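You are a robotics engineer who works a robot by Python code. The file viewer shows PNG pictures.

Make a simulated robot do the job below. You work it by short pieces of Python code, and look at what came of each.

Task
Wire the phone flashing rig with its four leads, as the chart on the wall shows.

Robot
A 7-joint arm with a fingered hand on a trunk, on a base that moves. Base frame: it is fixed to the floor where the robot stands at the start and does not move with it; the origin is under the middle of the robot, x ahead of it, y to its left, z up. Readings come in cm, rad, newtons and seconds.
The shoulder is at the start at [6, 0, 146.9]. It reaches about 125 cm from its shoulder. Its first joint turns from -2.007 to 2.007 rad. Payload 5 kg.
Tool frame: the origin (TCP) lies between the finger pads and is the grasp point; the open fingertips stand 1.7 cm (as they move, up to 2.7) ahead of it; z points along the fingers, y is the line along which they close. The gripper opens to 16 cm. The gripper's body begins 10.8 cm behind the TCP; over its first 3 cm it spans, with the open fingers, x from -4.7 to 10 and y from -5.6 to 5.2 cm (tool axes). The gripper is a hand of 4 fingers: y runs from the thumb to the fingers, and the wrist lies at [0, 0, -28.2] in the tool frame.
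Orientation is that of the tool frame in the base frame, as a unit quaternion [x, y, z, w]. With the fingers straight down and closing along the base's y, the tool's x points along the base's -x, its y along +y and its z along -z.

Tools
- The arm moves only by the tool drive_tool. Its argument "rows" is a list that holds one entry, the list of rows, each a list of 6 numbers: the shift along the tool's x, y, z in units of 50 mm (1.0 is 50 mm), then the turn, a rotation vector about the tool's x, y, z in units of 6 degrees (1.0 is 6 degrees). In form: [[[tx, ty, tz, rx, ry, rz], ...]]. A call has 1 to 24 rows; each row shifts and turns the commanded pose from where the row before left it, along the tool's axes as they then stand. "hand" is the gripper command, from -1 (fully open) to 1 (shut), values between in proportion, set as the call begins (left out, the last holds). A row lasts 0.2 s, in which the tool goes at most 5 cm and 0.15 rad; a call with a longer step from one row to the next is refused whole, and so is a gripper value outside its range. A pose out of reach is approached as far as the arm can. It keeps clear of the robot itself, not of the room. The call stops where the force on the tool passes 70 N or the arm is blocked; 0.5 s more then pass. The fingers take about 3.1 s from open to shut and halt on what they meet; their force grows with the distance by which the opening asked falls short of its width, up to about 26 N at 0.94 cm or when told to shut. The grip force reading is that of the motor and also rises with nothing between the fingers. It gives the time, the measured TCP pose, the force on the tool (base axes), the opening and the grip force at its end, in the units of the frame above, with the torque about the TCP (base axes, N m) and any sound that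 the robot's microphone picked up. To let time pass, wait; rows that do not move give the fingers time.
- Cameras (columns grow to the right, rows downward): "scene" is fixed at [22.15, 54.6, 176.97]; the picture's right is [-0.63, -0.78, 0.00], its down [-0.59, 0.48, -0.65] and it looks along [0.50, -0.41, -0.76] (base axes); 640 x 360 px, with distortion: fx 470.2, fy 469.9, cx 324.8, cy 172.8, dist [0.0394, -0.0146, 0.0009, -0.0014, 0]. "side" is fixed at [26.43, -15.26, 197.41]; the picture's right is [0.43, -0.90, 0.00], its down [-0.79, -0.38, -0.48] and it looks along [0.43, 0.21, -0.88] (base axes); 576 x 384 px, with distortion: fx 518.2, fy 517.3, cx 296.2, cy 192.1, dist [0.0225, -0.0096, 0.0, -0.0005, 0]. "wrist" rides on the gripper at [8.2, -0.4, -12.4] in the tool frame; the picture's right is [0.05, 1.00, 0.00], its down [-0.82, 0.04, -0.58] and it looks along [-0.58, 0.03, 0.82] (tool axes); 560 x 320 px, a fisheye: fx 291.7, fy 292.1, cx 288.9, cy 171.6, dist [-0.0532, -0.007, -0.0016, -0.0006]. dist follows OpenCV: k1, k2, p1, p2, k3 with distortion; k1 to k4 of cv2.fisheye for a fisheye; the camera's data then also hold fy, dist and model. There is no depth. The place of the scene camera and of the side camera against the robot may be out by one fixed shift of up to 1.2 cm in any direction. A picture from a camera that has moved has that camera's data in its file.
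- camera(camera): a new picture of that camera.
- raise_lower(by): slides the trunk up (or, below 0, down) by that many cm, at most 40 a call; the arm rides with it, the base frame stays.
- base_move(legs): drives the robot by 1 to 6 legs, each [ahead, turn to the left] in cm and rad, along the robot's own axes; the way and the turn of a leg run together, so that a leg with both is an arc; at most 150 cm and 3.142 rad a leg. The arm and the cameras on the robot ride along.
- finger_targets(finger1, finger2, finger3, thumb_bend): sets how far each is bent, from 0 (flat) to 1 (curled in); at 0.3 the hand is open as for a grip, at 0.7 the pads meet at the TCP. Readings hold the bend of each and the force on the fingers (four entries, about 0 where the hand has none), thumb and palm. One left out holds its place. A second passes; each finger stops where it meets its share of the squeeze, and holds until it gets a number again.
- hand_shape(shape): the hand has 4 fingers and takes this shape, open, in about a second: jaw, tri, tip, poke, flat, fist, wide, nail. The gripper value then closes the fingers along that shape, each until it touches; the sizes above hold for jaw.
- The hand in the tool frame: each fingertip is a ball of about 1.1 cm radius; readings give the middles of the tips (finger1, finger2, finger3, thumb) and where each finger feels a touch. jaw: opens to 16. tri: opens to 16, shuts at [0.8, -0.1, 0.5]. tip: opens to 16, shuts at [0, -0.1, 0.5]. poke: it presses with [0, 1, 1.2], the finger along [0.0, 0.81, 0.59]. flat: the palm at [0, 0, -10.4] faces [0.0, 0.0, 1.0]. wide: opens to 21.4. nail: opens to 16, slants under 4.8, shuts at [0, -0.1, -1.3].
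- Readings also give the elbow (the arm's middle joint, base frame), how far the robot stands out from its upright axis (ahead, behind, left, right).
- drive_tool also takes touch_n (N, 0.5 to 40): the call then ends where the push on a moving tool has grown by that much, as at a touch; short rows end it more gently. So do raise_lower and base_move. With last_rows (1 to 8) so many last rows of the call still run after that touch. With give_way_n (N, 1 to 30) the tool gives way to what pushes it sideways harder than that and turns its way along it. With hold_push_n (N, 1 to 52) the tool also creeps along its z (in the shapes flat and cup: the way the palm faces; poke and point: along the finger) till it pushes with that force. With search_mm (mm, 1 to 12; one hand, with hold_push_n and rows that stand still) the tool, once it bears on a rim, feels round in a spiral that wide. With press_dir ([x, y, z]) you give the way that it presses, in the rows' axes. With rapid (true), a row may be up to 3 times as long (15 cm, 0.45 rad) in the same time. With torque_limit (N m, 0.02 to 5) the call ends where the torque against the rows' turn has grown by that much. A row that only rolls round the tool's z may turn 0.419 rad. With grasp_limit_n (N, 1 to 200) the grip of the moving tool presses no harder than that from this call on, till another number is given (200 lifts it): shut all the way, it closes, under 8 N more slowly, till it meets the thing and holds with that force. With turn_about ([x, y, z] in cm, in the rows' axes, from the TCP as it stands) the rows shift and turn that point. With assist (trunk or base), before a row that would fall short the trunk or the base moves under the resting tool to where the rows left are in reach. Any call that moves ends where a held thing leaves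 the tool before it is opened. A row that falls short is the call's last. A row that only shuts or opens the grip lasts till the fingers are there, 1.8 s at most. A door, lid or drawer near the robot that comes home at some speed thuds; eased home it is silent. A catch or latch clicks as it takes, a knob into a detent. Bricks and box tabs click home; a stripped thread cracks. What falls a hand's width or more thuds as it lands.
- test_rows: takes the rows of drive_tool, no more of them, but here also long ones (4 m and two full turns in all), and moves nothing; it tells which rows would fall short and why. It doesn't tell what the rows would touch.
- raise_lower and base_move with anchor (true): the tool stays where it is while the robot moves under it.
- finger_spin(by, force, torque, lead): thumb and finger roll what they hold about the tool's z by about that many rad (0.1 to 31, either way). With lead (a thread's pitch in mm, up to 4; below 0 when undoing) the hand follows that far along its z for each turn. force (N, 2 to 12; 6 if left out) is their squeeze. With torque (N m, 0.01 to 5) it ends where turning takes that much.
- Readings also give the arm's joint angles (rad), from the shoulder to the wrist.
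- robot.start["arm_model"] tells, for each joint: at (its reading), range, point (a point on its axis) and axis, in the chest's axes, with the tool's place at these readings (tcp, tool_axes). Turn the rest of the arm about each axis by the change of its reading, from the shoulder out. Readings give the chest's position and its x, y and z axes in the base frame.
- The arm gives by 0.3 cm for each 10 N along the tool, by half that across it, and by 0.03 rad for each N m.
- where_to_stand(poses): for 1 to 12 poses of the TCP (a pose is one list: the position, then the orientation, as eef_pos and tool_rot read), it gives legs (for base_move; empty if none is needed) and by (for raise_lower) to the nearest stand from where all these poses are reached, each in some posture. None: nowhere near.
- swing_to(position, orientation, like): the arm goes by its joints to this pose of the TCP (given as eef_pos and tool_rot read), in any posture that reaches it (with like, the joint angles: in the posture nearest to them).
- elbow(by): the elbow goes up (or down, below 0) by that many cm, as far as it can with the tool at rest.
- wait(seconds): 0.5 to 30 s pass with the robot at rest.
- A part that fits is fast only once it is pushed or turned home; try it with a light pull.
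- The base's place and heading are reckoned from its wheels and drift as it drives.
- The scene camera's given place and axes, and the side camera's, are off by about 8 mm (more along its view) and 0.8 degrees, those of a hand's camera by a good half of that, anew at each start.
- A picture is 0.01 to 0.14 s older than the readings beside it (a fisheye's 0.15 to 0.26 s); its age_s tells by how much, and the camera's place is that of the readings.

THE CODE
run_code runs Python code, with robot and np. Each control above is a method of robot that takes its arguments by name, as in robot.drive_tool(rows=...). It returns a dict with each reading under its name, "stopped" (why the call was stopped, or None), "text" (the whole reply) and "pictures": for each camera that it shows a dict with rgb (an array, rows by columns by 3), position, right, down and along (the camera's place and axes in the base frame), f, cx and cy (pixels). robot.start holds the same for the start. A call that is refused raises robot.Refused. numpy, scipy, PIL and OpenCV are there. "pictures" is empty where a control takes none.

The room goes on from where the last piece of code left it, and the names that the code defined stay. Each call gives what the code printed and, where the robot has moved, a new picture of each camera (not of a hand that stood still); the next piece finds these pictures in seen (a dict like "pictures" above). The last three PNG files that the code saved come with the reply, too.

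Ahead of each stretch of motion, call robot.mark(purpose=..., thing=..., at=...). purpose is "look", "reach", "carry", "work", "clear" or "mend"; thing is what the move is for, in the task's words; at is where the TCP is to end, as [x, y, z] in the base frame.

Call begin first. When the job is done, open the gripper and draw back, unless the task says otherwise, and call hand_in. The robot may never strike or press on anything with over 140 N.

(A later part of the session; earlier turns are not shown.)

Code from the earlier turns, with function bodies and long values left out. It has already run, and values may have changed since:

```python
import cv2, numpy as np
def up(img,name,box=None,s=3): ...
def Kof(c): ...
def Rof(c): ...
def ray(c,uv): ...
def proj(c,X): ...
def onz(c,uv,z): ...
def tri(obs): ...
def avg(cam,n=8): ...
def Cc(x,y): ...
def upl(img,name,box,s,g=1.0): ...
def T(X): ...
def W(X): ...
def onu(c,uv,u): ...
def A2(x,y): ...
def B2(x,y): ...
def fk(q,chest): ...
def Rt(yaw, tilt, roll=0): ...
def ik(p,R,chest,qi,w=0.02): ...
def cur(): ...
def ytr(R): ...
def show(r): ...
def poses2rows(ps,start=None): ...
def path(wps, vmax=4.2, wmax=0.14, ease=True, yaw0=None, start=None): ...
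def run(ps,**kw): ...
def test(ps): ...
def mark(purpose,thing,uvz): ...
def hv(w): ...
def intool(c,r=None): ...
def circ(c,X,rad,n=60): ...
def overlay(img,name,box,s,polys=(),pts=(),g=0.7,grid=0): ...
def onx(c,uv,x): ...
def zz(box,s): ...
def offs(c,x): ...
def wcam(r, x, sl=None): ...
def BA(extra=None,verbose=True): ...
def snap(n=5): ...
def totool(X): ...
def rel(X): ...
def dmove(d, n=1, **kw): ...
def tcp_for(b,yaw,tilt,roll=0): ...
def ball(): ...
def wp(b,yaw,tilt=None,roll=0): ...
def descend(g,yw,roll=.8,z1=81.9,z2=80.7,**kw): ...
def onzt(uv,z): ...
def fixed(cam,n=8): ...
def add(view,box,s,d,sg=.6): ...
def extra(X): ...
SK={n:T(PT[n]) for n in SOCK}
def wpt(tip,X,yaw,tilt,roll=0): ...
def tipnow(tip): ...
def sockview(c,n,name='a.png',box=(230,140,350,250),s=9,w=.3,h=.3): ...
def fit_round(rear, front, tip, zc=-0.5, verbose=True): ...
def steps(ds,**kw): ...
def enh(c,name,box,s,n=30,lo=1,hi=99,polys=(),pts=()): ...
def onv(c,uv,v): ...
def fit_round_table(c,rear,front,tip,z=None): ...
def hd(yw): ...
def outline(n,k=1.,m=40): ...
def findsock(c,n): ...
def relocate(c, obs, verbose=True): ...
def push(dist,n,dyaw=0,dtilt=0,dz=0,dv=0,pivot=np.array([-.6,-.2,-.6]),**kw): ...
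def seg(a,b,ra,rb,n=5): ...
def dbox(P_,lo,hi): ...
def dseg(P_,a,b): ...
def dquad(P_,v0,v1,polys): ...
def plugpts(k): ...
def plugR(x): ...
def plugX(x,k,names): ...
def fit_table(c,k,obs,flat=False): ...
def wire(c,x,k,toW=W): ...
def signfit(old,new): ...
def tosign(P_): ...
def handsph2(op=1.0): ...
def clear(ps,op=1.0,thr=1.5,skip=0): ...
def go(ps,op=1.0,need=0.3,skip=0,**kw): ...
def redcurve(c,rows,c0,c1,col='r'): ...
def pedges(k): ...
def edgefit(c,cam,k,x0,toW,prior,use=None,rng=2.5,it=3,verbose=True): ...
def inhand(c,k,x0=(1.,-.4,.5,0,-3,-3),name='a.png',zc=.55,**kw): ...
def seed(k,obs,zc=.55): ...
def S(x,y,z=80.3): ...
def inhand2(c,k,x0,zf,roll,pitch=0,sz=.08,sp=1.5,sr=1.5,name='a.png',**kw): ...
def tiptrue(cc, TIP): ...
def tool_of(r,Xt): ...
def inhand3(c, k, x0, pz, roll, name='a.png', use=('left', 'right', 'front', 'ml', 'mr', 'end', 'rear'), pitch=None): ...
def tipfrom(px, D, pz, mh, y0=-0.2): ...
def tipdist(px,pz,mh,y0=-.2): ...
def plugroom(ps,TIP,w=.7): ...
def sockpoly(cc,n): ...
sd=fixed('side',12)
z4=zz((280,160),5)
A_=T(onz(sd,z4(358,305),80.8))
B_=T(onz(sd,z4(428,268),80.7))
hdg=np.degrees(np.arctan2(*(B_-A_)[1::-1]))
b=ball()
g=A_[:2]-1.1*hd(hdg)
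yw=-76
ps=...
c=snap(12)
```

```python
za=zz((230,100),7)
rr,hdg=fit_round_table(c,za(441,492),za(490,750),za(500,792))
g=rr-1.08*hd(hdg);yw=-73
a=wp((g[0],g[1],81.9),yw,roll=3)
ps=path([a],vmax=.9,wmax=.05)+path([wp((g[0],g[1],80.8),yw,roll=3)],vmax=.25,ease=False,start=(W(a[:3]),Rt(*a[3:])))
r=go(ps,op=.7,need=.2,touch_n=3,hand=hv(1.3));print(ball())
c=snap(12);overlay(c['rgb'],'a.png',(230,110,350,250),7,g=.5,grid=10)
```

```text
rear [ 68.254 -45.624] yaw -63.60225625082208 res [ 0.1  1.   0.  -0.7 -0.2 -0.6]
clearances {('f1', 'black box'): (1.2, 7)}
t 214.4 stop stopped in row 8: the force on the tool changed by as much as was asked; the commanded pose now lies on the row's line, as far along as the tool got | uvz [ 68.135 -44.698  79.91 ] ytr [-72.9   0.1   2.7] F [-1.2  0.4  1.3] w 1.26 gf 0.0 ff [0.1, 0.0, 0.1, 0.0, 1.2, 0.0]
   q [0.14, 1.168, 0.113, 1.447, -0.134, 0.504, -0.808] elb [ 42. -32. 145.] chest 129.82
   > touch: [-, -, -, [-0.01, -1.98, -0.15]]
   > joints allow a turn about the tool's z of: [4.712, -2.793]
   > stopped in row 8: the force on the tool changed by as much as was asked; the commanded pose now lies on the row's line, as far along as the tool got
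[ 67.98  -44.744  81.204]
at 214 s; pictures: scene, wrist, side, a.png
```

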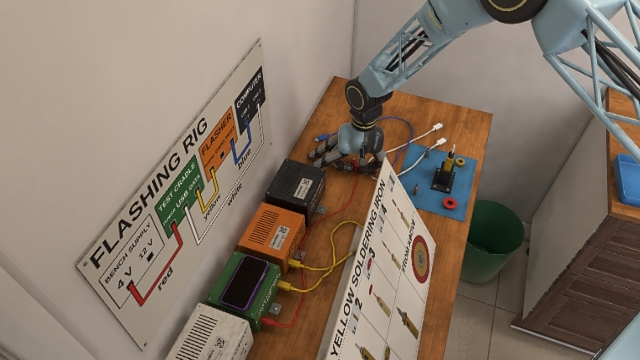

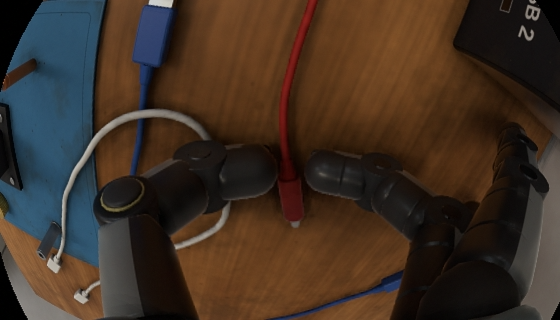

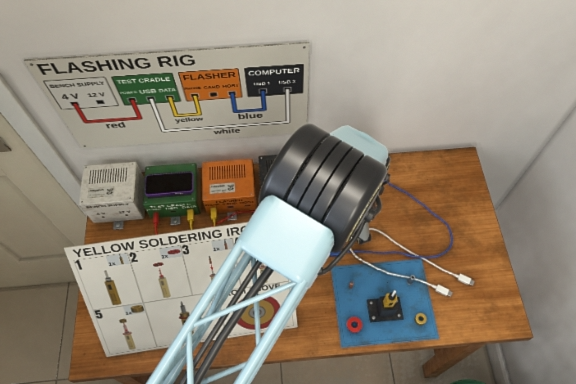

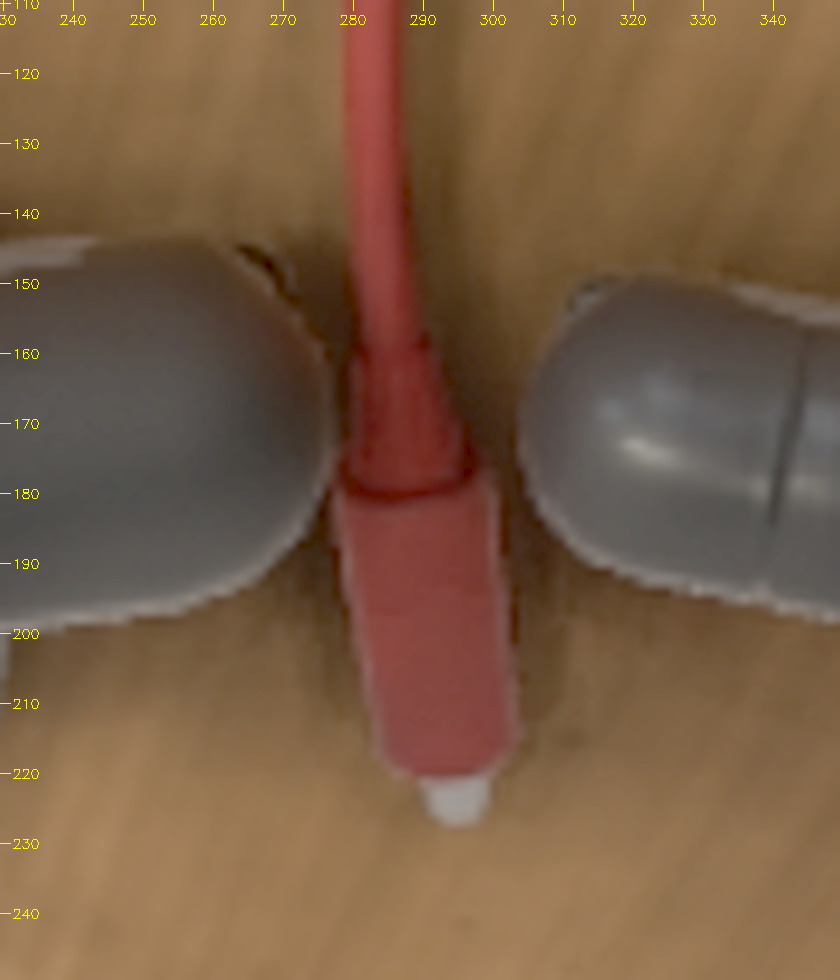

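```python
r=show(robot.drive_tool(rows=[[[0]*6]*4],hand=1,grasp_limit_n=5));print(r['fingertips'])
c0=snap(12);overlay(c0['rgb'],'b.png',(230,110,350,250),7,g=.5,grid=10)
if min(r['finger forces'][1],r['finger forces'][4])>.8:
    mark('carry','red lead, second plug',[67.6,15.4,82.9])
    r=steps([[0,0,.6],[0,0,.8],[0,0,1.0]]);print(r['fingertips'])
c=snap(20);overlay(c['rgb'],'a.png',(230,110,350,250),7,g=.5,grid=10)
```

```text
t 216.1 stop None | uvz [ 68.21 -44.65  80.08] ytr [-72.9   0.1   3.1] F [1.3 1.3 4.3] w 0.01 gf 4.4 ff [1.2, 3.7, 2.2, 0.0, 3.7, 0.0]
   q [0.143, 1.164, 0.117, 1.45, -0.134, 0.497, -0.812] elb [ 43. -32. 146.] chest 129.83
   > mean force: [0.13, 0.07, 1.04]
   > touch: [[3.02, 10.79, 0.69], [-0.36, 0.09, -0.52], [-3.01, 10.75, 0.74], [-0.33, -0.38, -0.66]]
   > joints allow a turn about the tool's z of: [4.712, -2.793]
[[2.99, 10.73, -0.17], [-0.01, 0.91, -1.26], [-3.0, 10.85, -0.23], [0.05, -1.35, -1.36]]
t 217.3 stop None | uvz [ 68.098 -44.722  82.29 ] ytr [-72.9  -0.    2.9] F [ 0.9  0.2 -0.7] w 0.01 gf 5.2 ff [0.0, 3.2, 0.0, 0.0, 3.8, 0.1]
   q [0.145, 1.126, 0.119, 1.475, -0.134, 0.515, -0.81] elb [ 42. -32. 148.] chest 129.82
   > touch: [-, [-0.27, 0.09, -0.49], -, [-0.29, -0.39, -0.57]]
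   > joints allow a turn about the tool's z of: [4.712, -2.793]
[[3.05, 10.11, 0.19], [0.01, 0.73, -1.22], [-2.97, 10.6, -0.02], [0.05, -1.35, -1.36]]
at 217 s; pictures: scene, wrist, side, b.png, a.png
```

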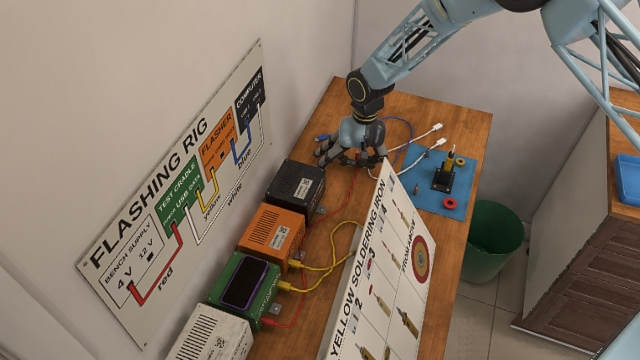

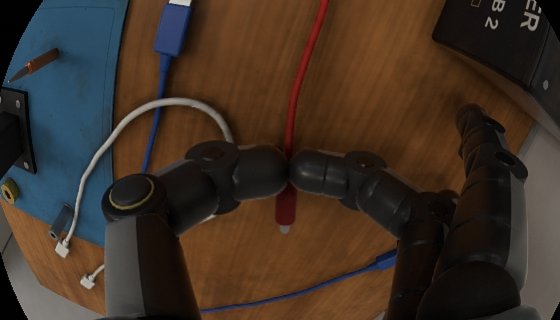

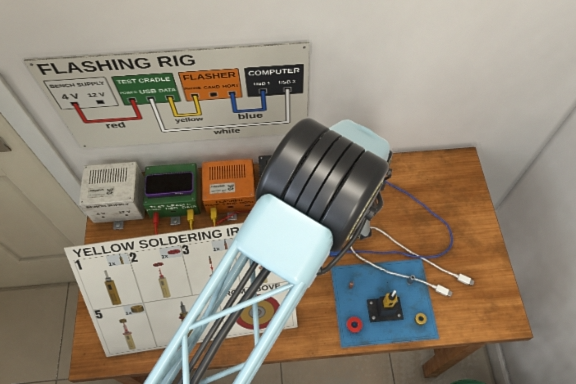

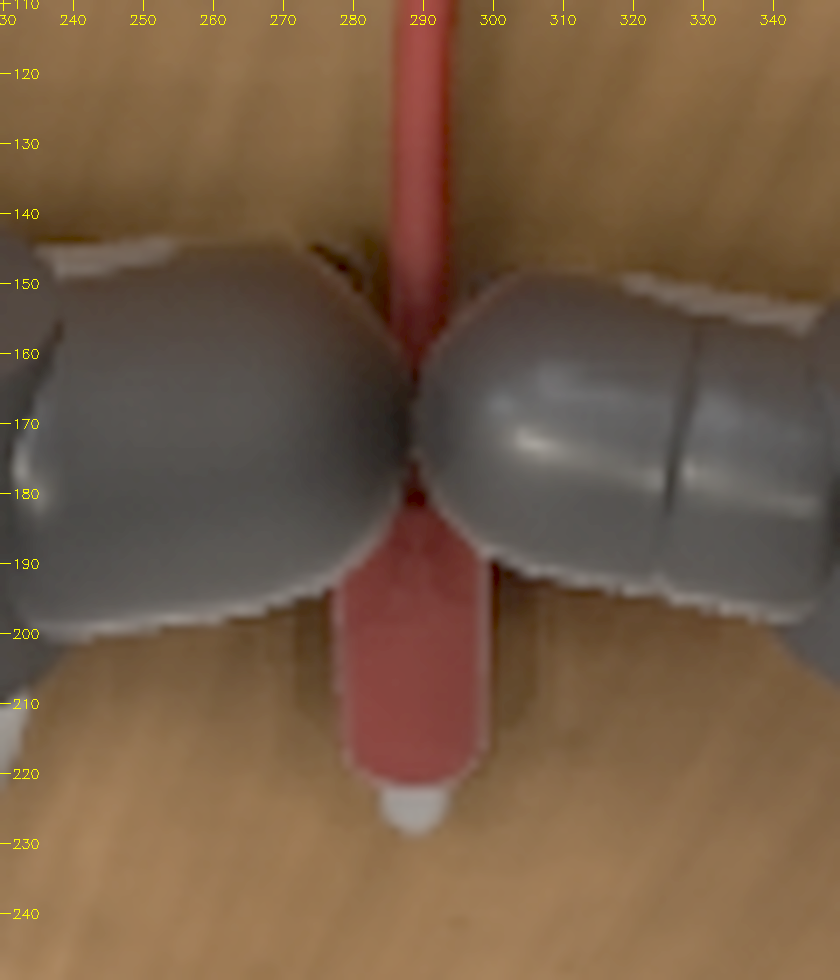

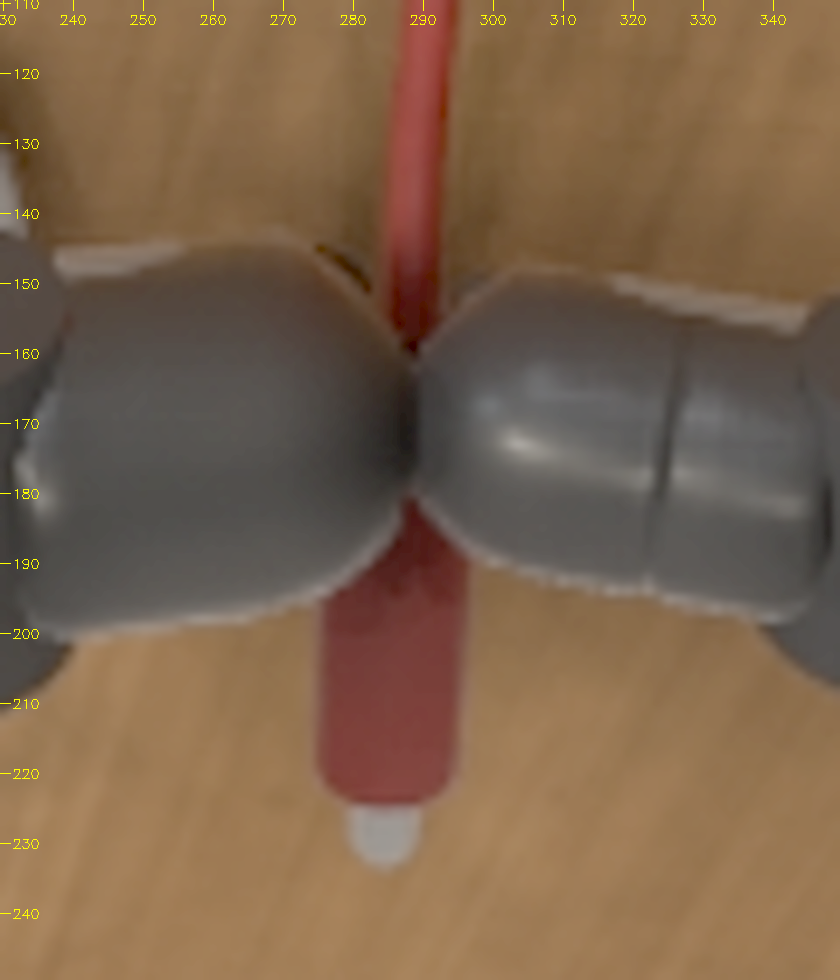

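```python
pz=.52;D=tipdist((288.8,228.7),pz,.25);TIP,pit=tipfrom((284.5,233.7),D,pz,.25);print(D,TIP,pit)
pre=wpt(TIP,SK['4V']+[-.75,0,.15],.5,-3,2);print(np.round(pre,2))
ps=path([wp((68.2,-44.3,89),-72,roll=3),wp((68.8,-39.5,92.6),-60,roll=3),wp((69.8,-26,93.3),-32,roll=3),wp((69.6,-10,94),-8,roll=3),wp((68.8,6,94),0,-1,roll=2),wp((67.3,13.8,92.3),.5,-2,roll=2),wp((67.0,15.3,88),.5,-3,2),pre],vmax=3.6,wmax=.12)
print(len(ps));o=plugroom(ps,TIP,.55);clear(ps,.1);test(ps)
```

```text
4.71411060728268 [-4.683 -0.076 -0.98 ] 5.6037289381830755
[67.19 15.37 82.72  0.5  -3.    2.  ]
23
plug room [11.1, 10.7, 8.7, 6.3, 4.2, 3.5, 3.5, 3.5, 3.7, 4.1, 4.9, 5.0, 5.1, 4.5, 4.5, 4.5, 3.0, 2.4, 2.1, 1.1, 1.0, 1.0, 0.8]
clearances {('f1', 'black box'): (0.8, 1)}
23 rows
every row is in reach
fingertips at the last pose, as now bent (base frame): [[42.2, 54.7, 83.0], [49.6, 48.3, 83.9], [47.1, 58.2, 82.9], [50.7, 46.5, 84.0]]
at 217 s; pictures: scene, wrist, side
```

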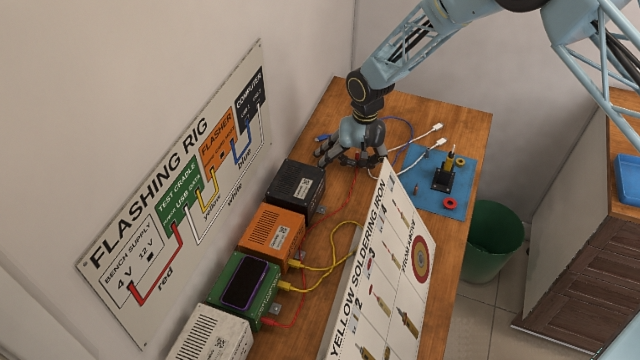

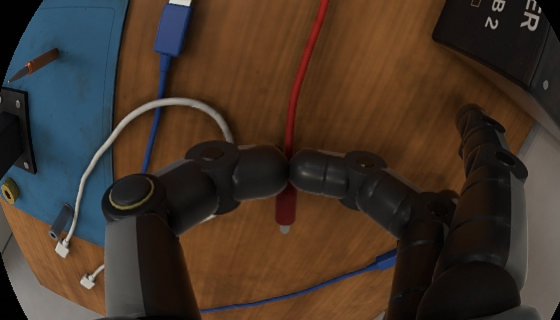

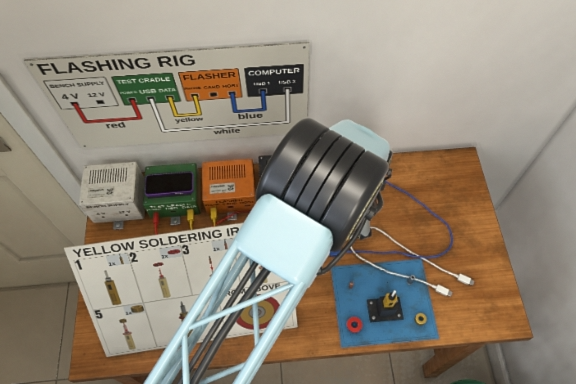

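```python
r=go(ps,op=.1,need=.4)
r=show(robot.wait(seconds=.5))
c=snap(20);sockview(c,'4V',box=(240,170,350,270),s=9);overlay(c['rgb'],'b.png',(0,0,560,320),2,g=.6,grid=40);print(tipnow(TIP))
```

```text
clearances {('f1', 'black box'): (0.8, 1)}
t 222.3 stop None | uvz [67.226 15.625 82.84 ] ytr [ 0.2 -3.   2.2] F [0.4 0.5 0. ] w 0.01 gf 4.8 ff [0.0, 3.6, 0.0, 0.0, 3.9, 0.0]
   q [-0.578, 1.054, 0.298, 1.74, -0.497, 0.459, -0.918] elb [ 51.   0. 151.] chest 129.83
   > touch: [-, [-0.31, 0.12, -0.53], -, [-0.2, -0.41, -0.51]]
   > joints allow a turn about the tool's z of: [5.236, -2.618]
t 222.8 stop None | uvz [67.231 15.634 82.84 ] ytr [ 0.2 -2.8  2.1] F [-0.2  0.1 -0.9] w 0.01 gf 5.0 ff [0.1, 3.5, 0.1, 0.0, 3.9, 0.0]
   q [-0.578, 1.052, 0.297, 1.742, -0.497, 0.457, -0.918] elb [ 50.   0. 151.] chest 129.82
   > mean force: [0.08, -0.17, -0.08]
   > touch: [-, [-0.27, 0.1, -0.44], -, [-0.16, -0.35, -0.47]]
[71.956 15.55  83.59 ]
at 223 s; pictures: scene, wrist, side, a.png, b.png
```

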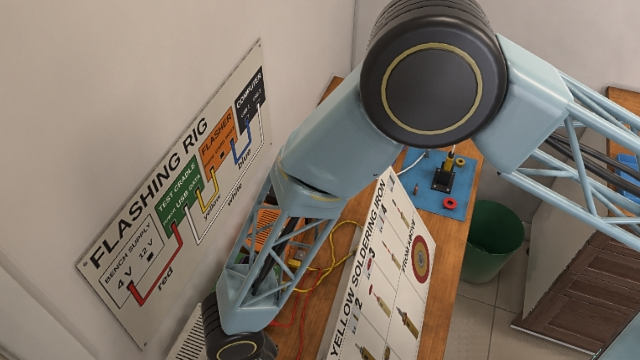

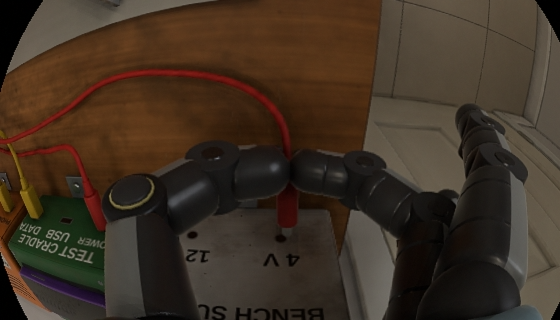

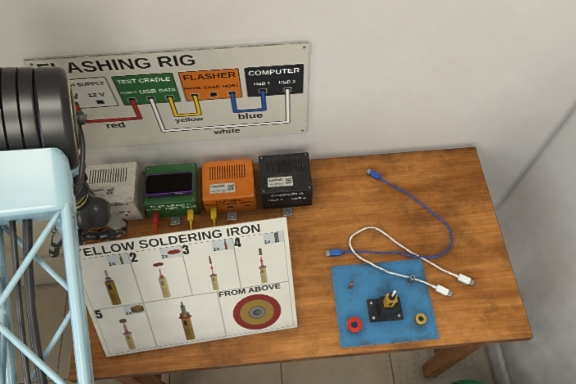

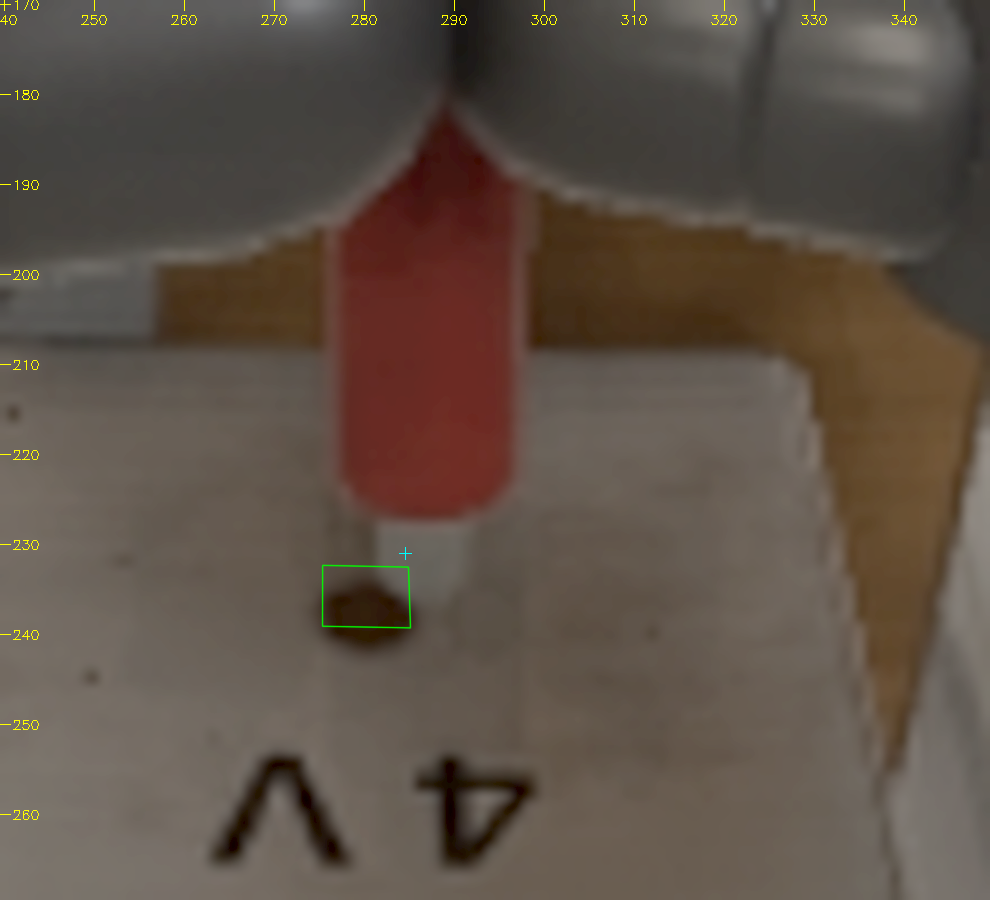

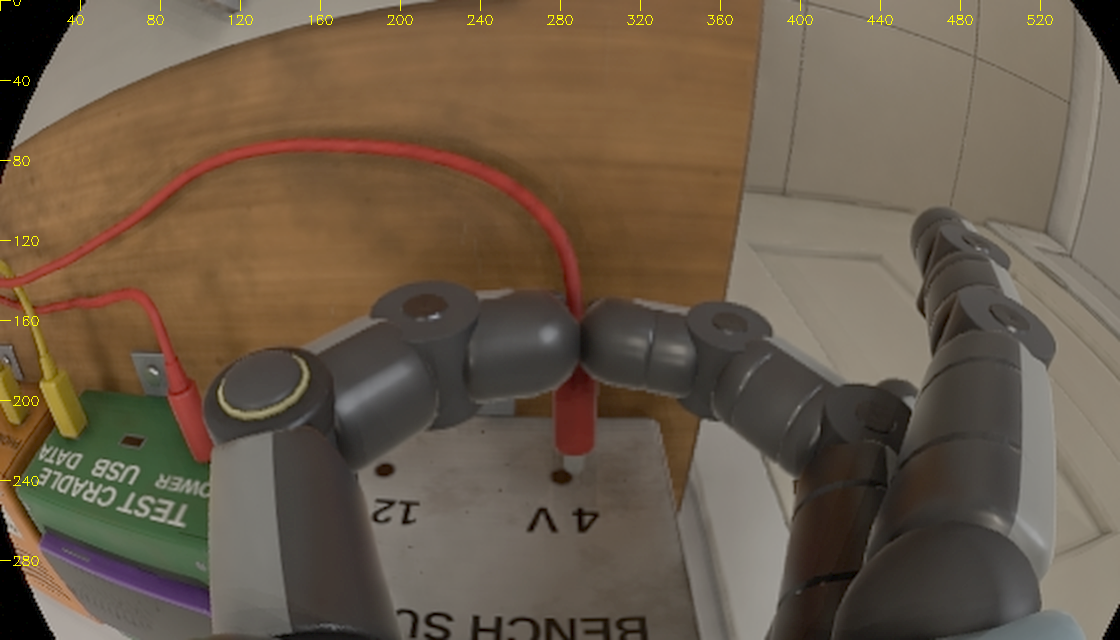

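```python
obs={n:findsock(c,n)[0] for n in('4V','12V','USB')};obs['4V']=np.array([280.4,238.0]);print(obs)
sh,cc=relocate(c,obs)
TIP,pit=tipfrom((286.8,236.7),D+.1,pz,.25);print(TIP,pit,'tip',tiptrue(cc,TIP).round(2),SK['4V'])
err=tiptrue(cc,TIP)-tipnow(TIP)
mark('work','red lead into 4 V',[68.9,15.4,82.8])
tgt=wpt(TIP,SK['4V']+[-.45,0,.17]-err,-1,-7,2)
r=go(path([tgt],vmax=.3,wmax=.04),op=.1,need=.05,touch_n=5)
c=snap(20)
obs={n:findsock(c,n)[0] for n in('12V','USB')}
sh,cc=relocate(c,obs);print('tip',tiptrue(cc,TIP).round(2),SK['4V'])
enh('wrist','b.png',(255,175,325,255),12,n=25,polys=[proj(cc,W(outline('4V',0)))])
```

```text
{'4V': array([280.4, 238. ]), '12V': array([191.789, 234.518]), 'USB': array([ 65.656, 220.05 ])}
shift [ 0.011 -0.035 -0.168 -0.006  0.111  0.064] res [[-0.0, 0.0], [-0.0, -0.2], [0.1, 0.1]]
[-4.758  0.065 -1.155] 7.5933528329098445 tip [72.03 15.67 83.58] [72.665 15.315 83.298]
clearances {('f3', 'white box'): (1.4, 2)}
t 224.0 stop None | uvz [67.481 15.311 83.01 ] ytr [-1.  -7.4  2. ] F [-0.7 -0.5 -0.2] w 0.01 gf 5.0 ff [0.0, 3.4, 0.0, 0.0, 3.9, 0.0]
   q [-0.55, 1.08, 0.328, 1.677, -0.431, 0.572, -0.981] elb [ 51.  -1. 150.] chest 129.86
   > touch: [-, [-0.28, 0.02, -0.49], -, [-0.22, -0.37, -0.6]]
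   > joints allow a turn about the tool's z of: [5.061, -2.443]
shift [-0.039  0.004 -0.112 -0.018  0.092  0.06 ] res [[-0.0, -0.1], [0.1, 0.1]]
tip [72.29 15.3  83.41] [72.665 15.315 83.298]
at 224 s; pictures: scene, wrist, side, b.png
```

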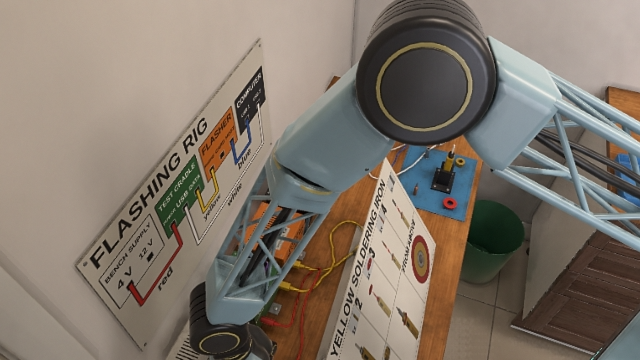

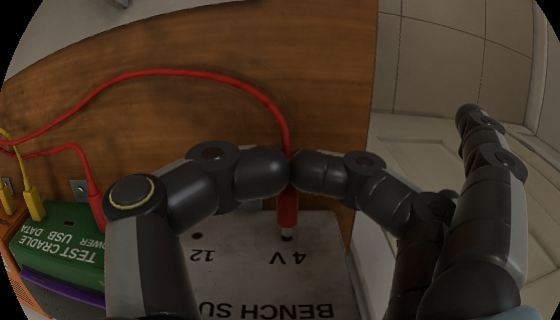

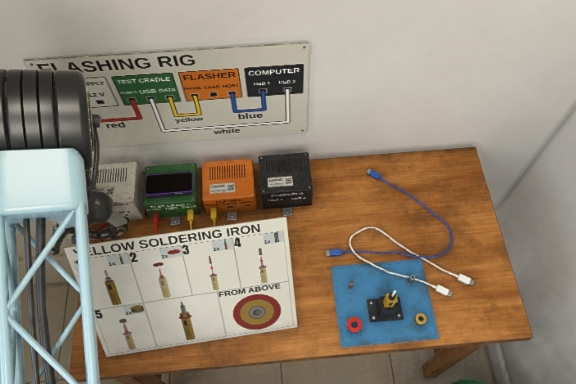

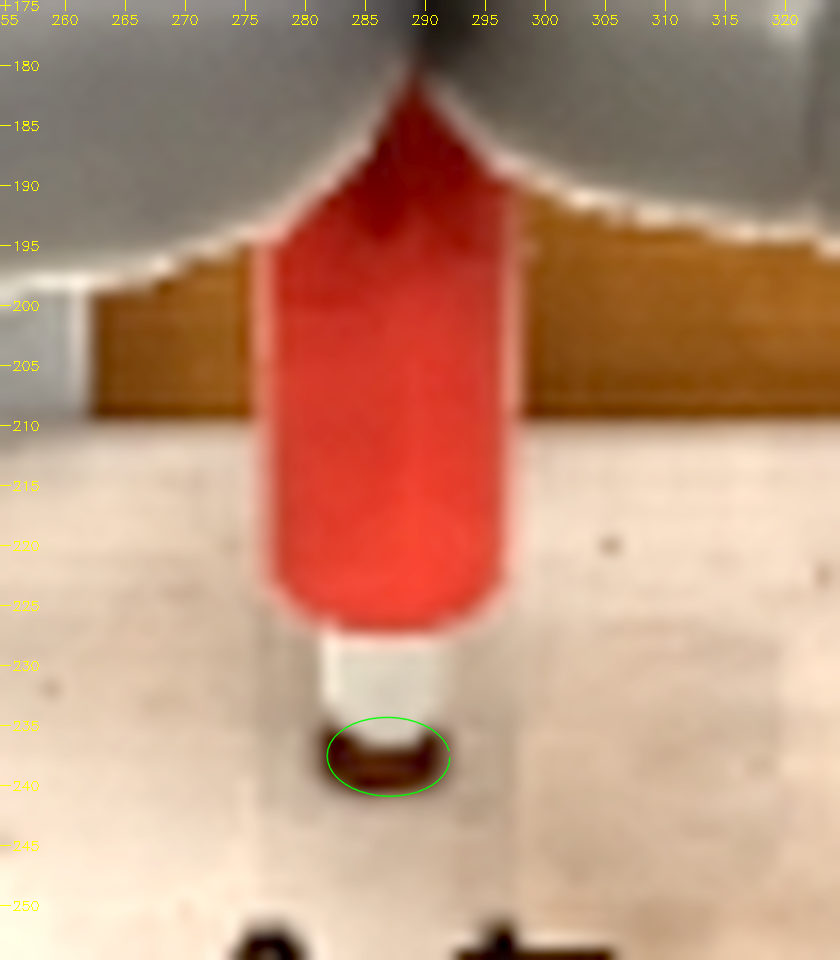

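```python
r=steps([[.14,0,.03],[.12,0,-.03],[.12,0,-.07],[.12,0,-.05],[.13,0,0],[.12,0,0]],touch_n=5)
c=snap(15)
sh,cc=relocate(c,{n:findsock(c,n)[0] for n in('12V','USB')});print('tip',tiptrue(cc,TIP).round(2),SK['4V'])
enh('wrist','b.png',(255,175,325,255),12,n=20,polys=[proj(cc,W(outline('4V',0)))])
```

```text
t 225.5 stop None | uvz [68.121 15.351 82.84 ] ytr [-1.  -7.4  2. ] F [-3.4 -1.   0. ] w 0.01 gf 4.6 ff [0.0, 3.6, 0.1, 0.0, 4.1, 0.0]
   q [-0.546, 1.091, 0.332, 1.656, -0.431, 0.585, -0.986] elb [ 51.  -1. 150.] chest 129.86
   > touch: [-, [-0.31, 0.17, -0.44], -, [-0.22, -0.37, -0.42]]
   > joints allow a turn about the tool's z of: [5.061, -2.443]
shift [-0.069 -0.035 -0.113 -0.08   0.074  0.075] res [[-0.0, -0.1], [0.1, 0.1]]
tip [72.89 15.29 83.24] [72.665 15.315 83.298]
at 226 s; pictures: scene, wrist, side, b.png
```

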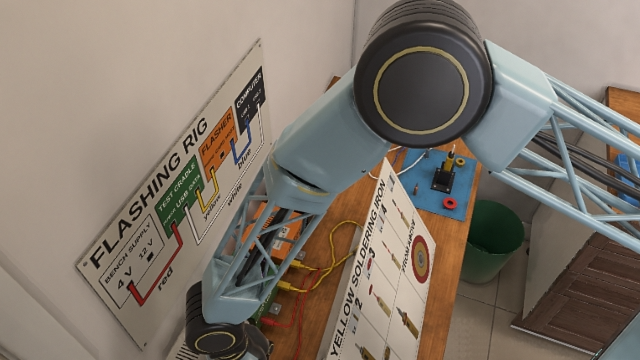

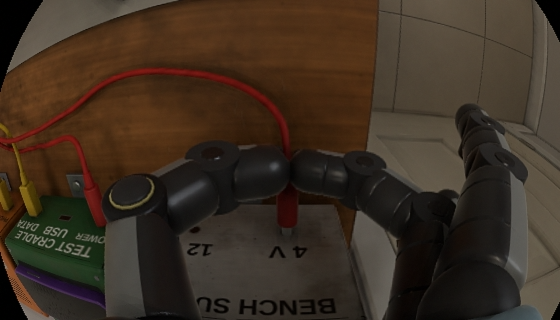

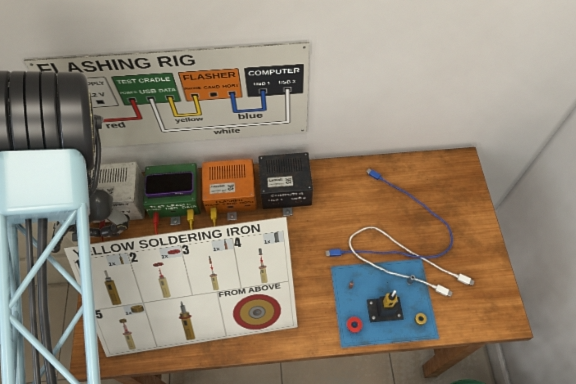

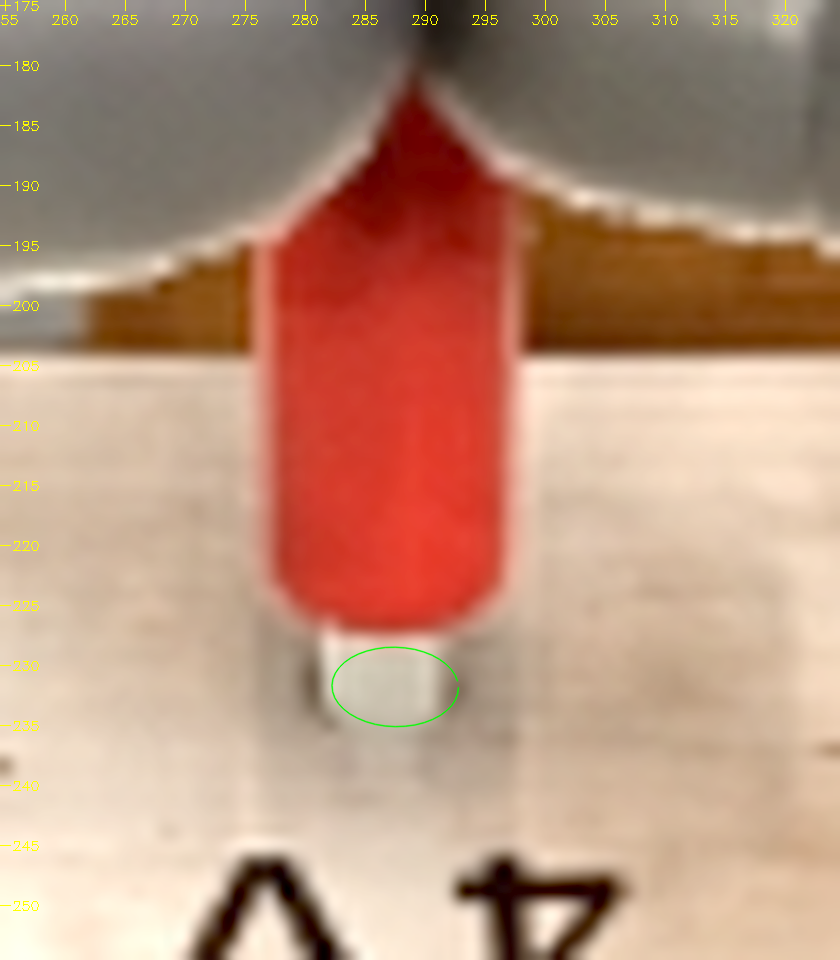

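```python
r=push(1.2,9,touch_n=11)
c=snap(15)
enh('wrist','b.png',(250,165,340,250),10,n=20)
```

```text
t 227.7 stop None | uvz [68.891 15.279 82.77 ] ytr [-1.1 -7.5  1.8] F [-7.5 -0.2 -0.1] w 0.01 gf 4.8 ff [0.0, 5.2, 0.0, 0.0, 9.8, 0.0]
   q [-0.543, 1.101, 0.337, 1.627, -0.428, 0.607, -0.997] elb [ 52.  -1. 149.] chest 129.86
   > touch: [-, [-0.49, 0.07, -0.53], -, [-0.38, -0.54, -0.23]]
   > joints allow a turn about the tool's z of: [5.061, -2.443]
   > heard: snap
at 228 s; pictures: scene, wrist, side, b.png
```

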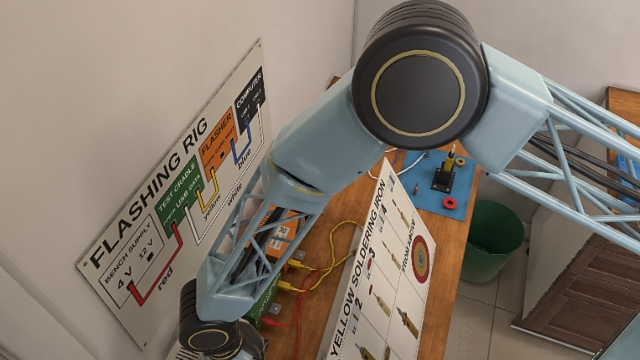

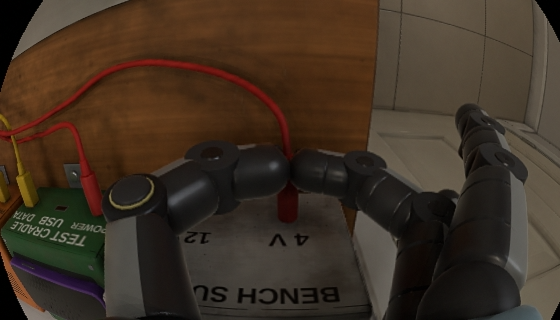

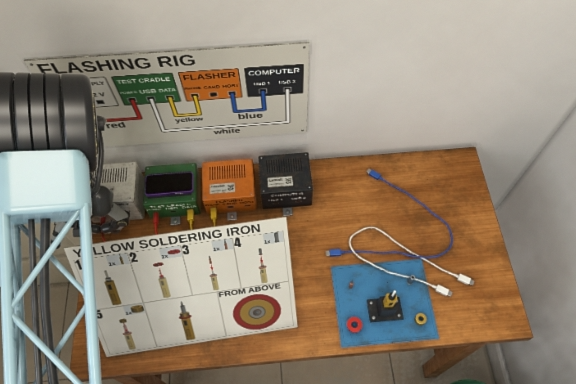

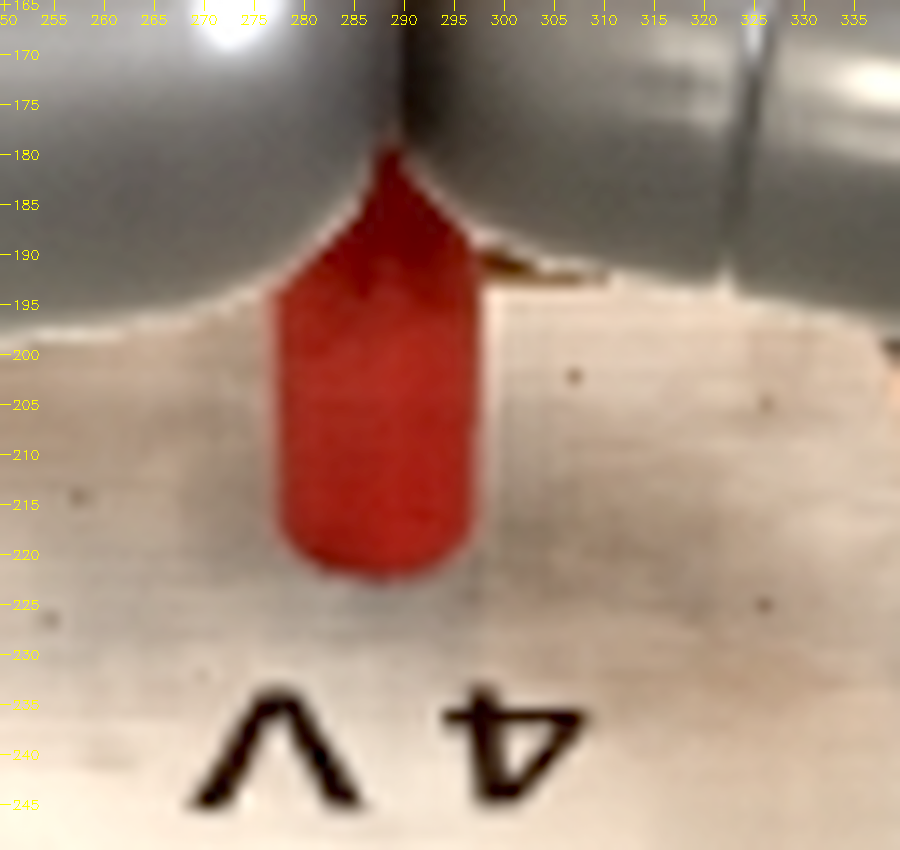

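```python
r=steps([[-.25,0,0],[-.2,0,0],[-.15,0,0],[-.1,0,0],[0,0,0],[0,0,0]])
c=snap(10);overlay(c['rgb'],'c.png',(250,165,340,250),9,g=.45,grid=10)
enh('side','a.png',(390,250,490,320),10,n=25);sd=fixed('side',12)
```

```text
t 229.4 stop None | uvz [68.791 15.129 82.71 ] ytr [-1.  -7.3  2. ] F [ 1.4  0.4 -0.1] w 0.01 gf 4.0 ff [0.0, 2.9, 0.0, 0.0, 3.0, 0.0]
   q [-0.545, 1.096, 0.333, 1.641, -0.431, 0.595, -0.991] elb [ 51.  -1. 149.] chest 129.86
   > mean force: [1.34, 0.68, -0.1]
   > touch: [-, [-0.49, 0.07, -0.36], -, [-0.22, -0.41, -0.45]]
   > joints allow a turn about the tool's z of: [5.061, -2.443]
at 229 s; pictures: scene, wrist, side, c.png, a.png
```

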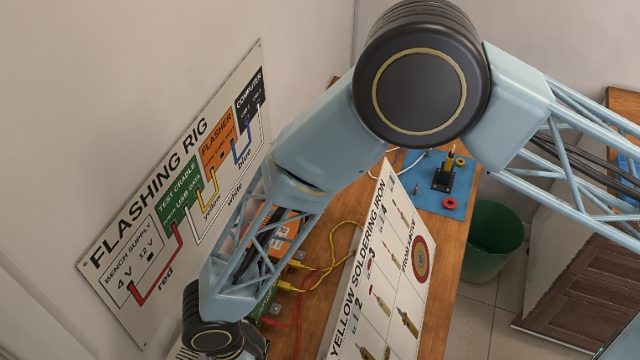

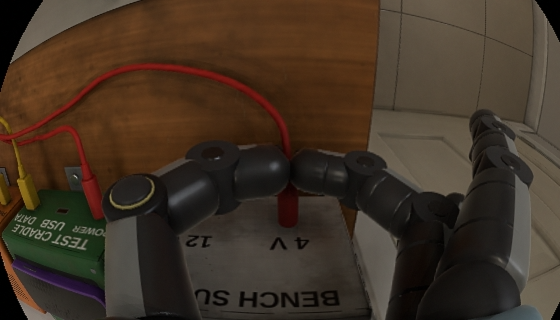

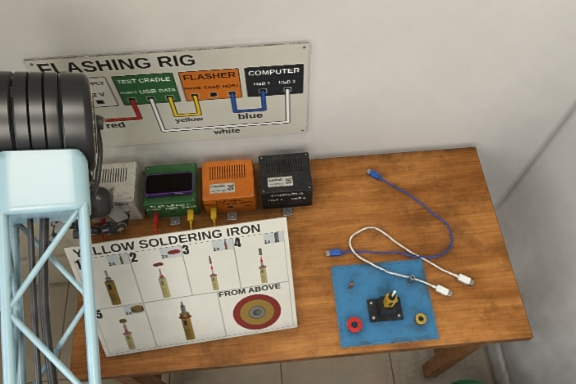

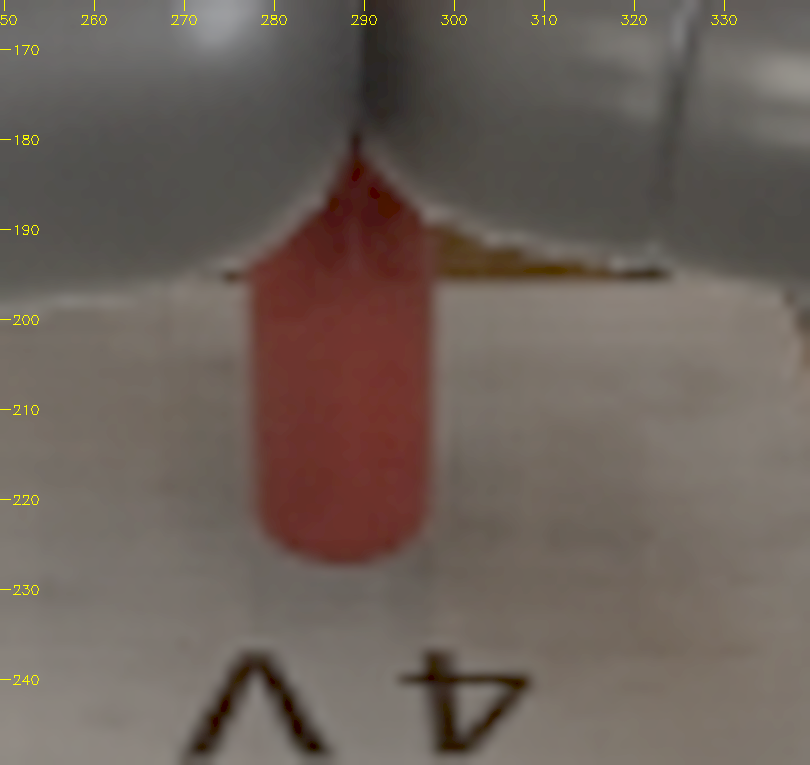

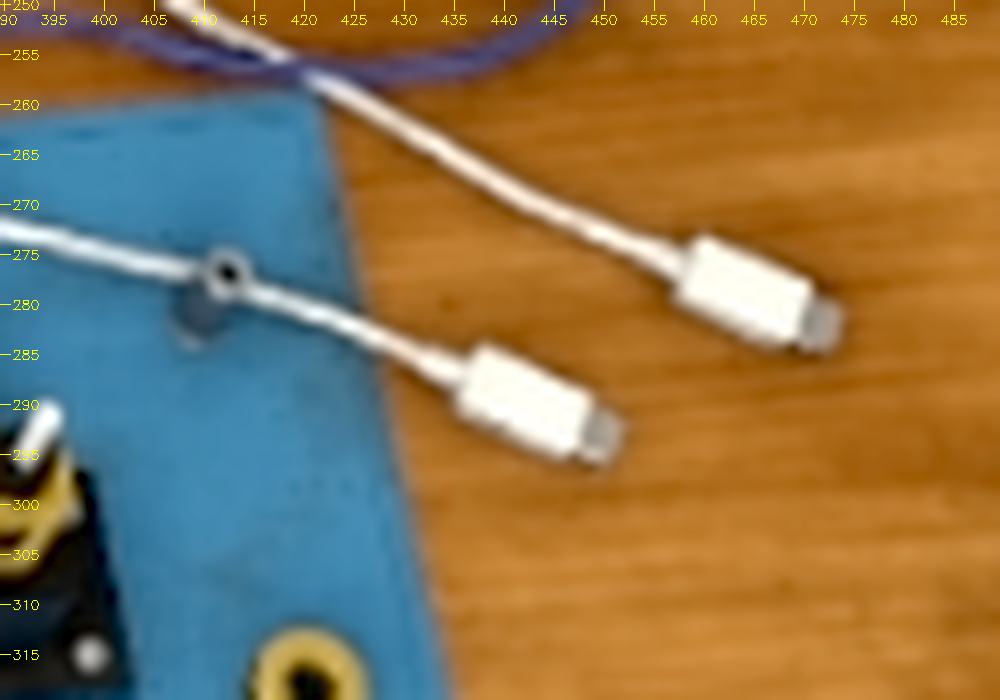

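```python
z5=zz((390,250),10)
A_=T(onz(sd,z5(468,378),80.7));B_=T(onz(sd,z5(622,445),80.6));hdg=np.degrees(np.arctan2(*(B_-A_)[1::-1]));print(A_,B_,hdg,'mat edge',T(onz(sd,[z5(325,95),z5(385,380),z5(455,690)],80.2)).round(1).tolist())
mark('clear','red lead, second plug',[68.6,14.5,90])
r=show(robot.drive_tool(rows=[[[0]*6]],hand=hv(1.7)))
b=ball();g=A_[:2]-1.05*hd(hdg);yw=-119
mark('reach','white lead, first plug',wp((g[0],g[1],81.3),yw,roll=2))
ps=path([wp((b[0]-.4,b[1],87.5),-1,-5,2),wp((68.8,9,93.5),-5,-2,2),wp((70,-8,94),-22,roll=2),wp((69.8,-26,94),-48,roll=2),wp((65,-44,93.5),-78,roll=2),wp((56,-58,91),-106,roll=2),wp((50.6,-61.6,87),-118,roll=2),wp((g[0],g[1],83.6),yw,roll=2)],vmax=4.4,wmax=.14)
print(len(ps));clear(ps,.85,skip=1,thr=3);test(ps[:24]);print(robot.test_rows(rows=[poses2rows([ps[len(ps)//2],ps[-1]])])['text'])
```

```text
[ 49.427 -62.797  80.7  ] [ 47.602 -66.045  80.6  ] -119.33795320983239 mat edge [[56.8, -61.0, 80.2], [49.7, -61.0, 80.2], [42.4, -61.1, 80.2]]
t 231.2 stop None | uvz [68.769 15.131 82.71 ] ytr [-1.1 -7.3  2. ] F [ 0.4 -0.7 -0.3] w 1.66 gf 0.1 ff [0.0, 0.0, 0.0, 0.1, 0.0, 0.1]
   q [-0.545, 1.096, 0.333, 1.641, -0.431, 0.595, -0.991] elb [ 51.  -1. 149.] chest 129.86
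   > mean force: [0.23, 0.3, 0.15]
   > joints allow a turn about the tool's z of: [5.061, -2.443]
23
clearances {('f2', 'white box'): (2.7, 1), ('th', 'white box'): (2.4, 1), ('cam', 'sign'): (2.7, 4), ('f3', 'white box'): (2.7, 3), ('th', 'nut'): (2.9, 22)}
23 rows
every row is in reach
fingertips at the last pose, as now bent (base frame): [[86.8, -24.3, 84.4], [76.6, -27.7, 84.0], [86.9, -30.3, 84.4], [72.6, -27.8, 84.0]]
every row is in reach
fingertips at the last pose, as now bent (base frame): [[86.8, -24.3, 84.4], [76.6, -27.7, 84.0], [86.9, -30.3, 84.4], [72.6, -27.8, 84.0]]
at 231 s; pictures: scene, wrist, side
```

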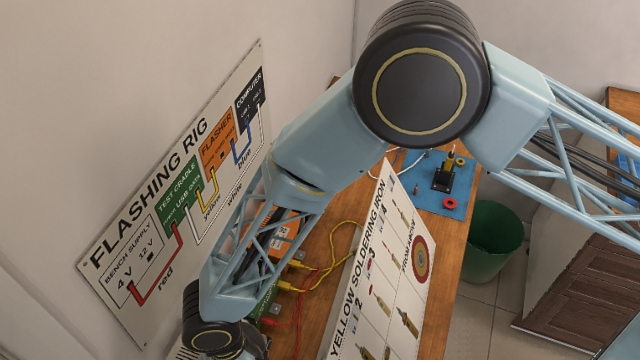

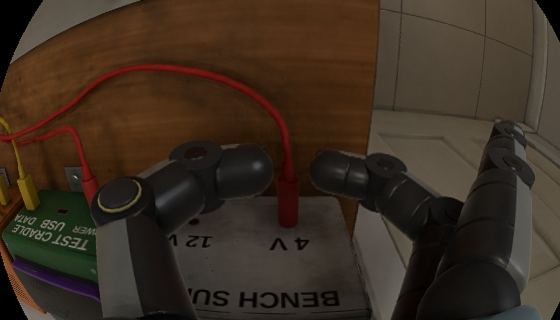

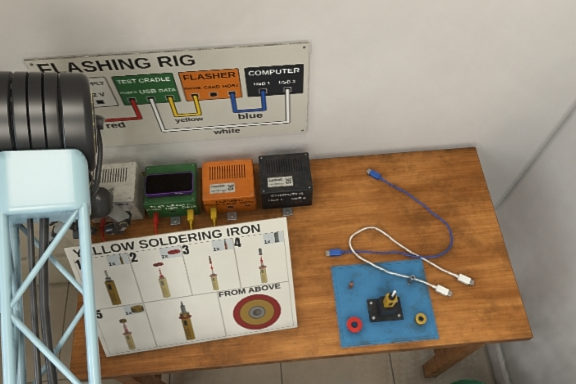

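```python
r=go(ps,op=.85,need=1,skip=1)
c=snap(12);overlay(c['rgb'],'a.png',(220,60,360,230),6,g=.6,grid=10);overlay(c['rgb'],'b.png',(0,0,560,320),2,g=.6,grid=40)
```

```text
clearances {}
t 236.3 stop None | uvz [ 50.352 -61.96   82.82 ] ytr [-118.7    0.1    2.2] F [-0.2  0.3  0.3] w 1.68 gf 0.0 ff [0.0, 0.0, 0.0, 0.0, 0.0, 0.0]
   q [0.365, 1.1, -0.031, 1.518, 0.087, 0.489, -0.49] elb [ 34. -40. 148.] chest 129.79
   > joints allow a turn about the tool's z of: [4.189, -3.316]
at 236 s; pictures: scene, wrist, side, a.png, b.png
```

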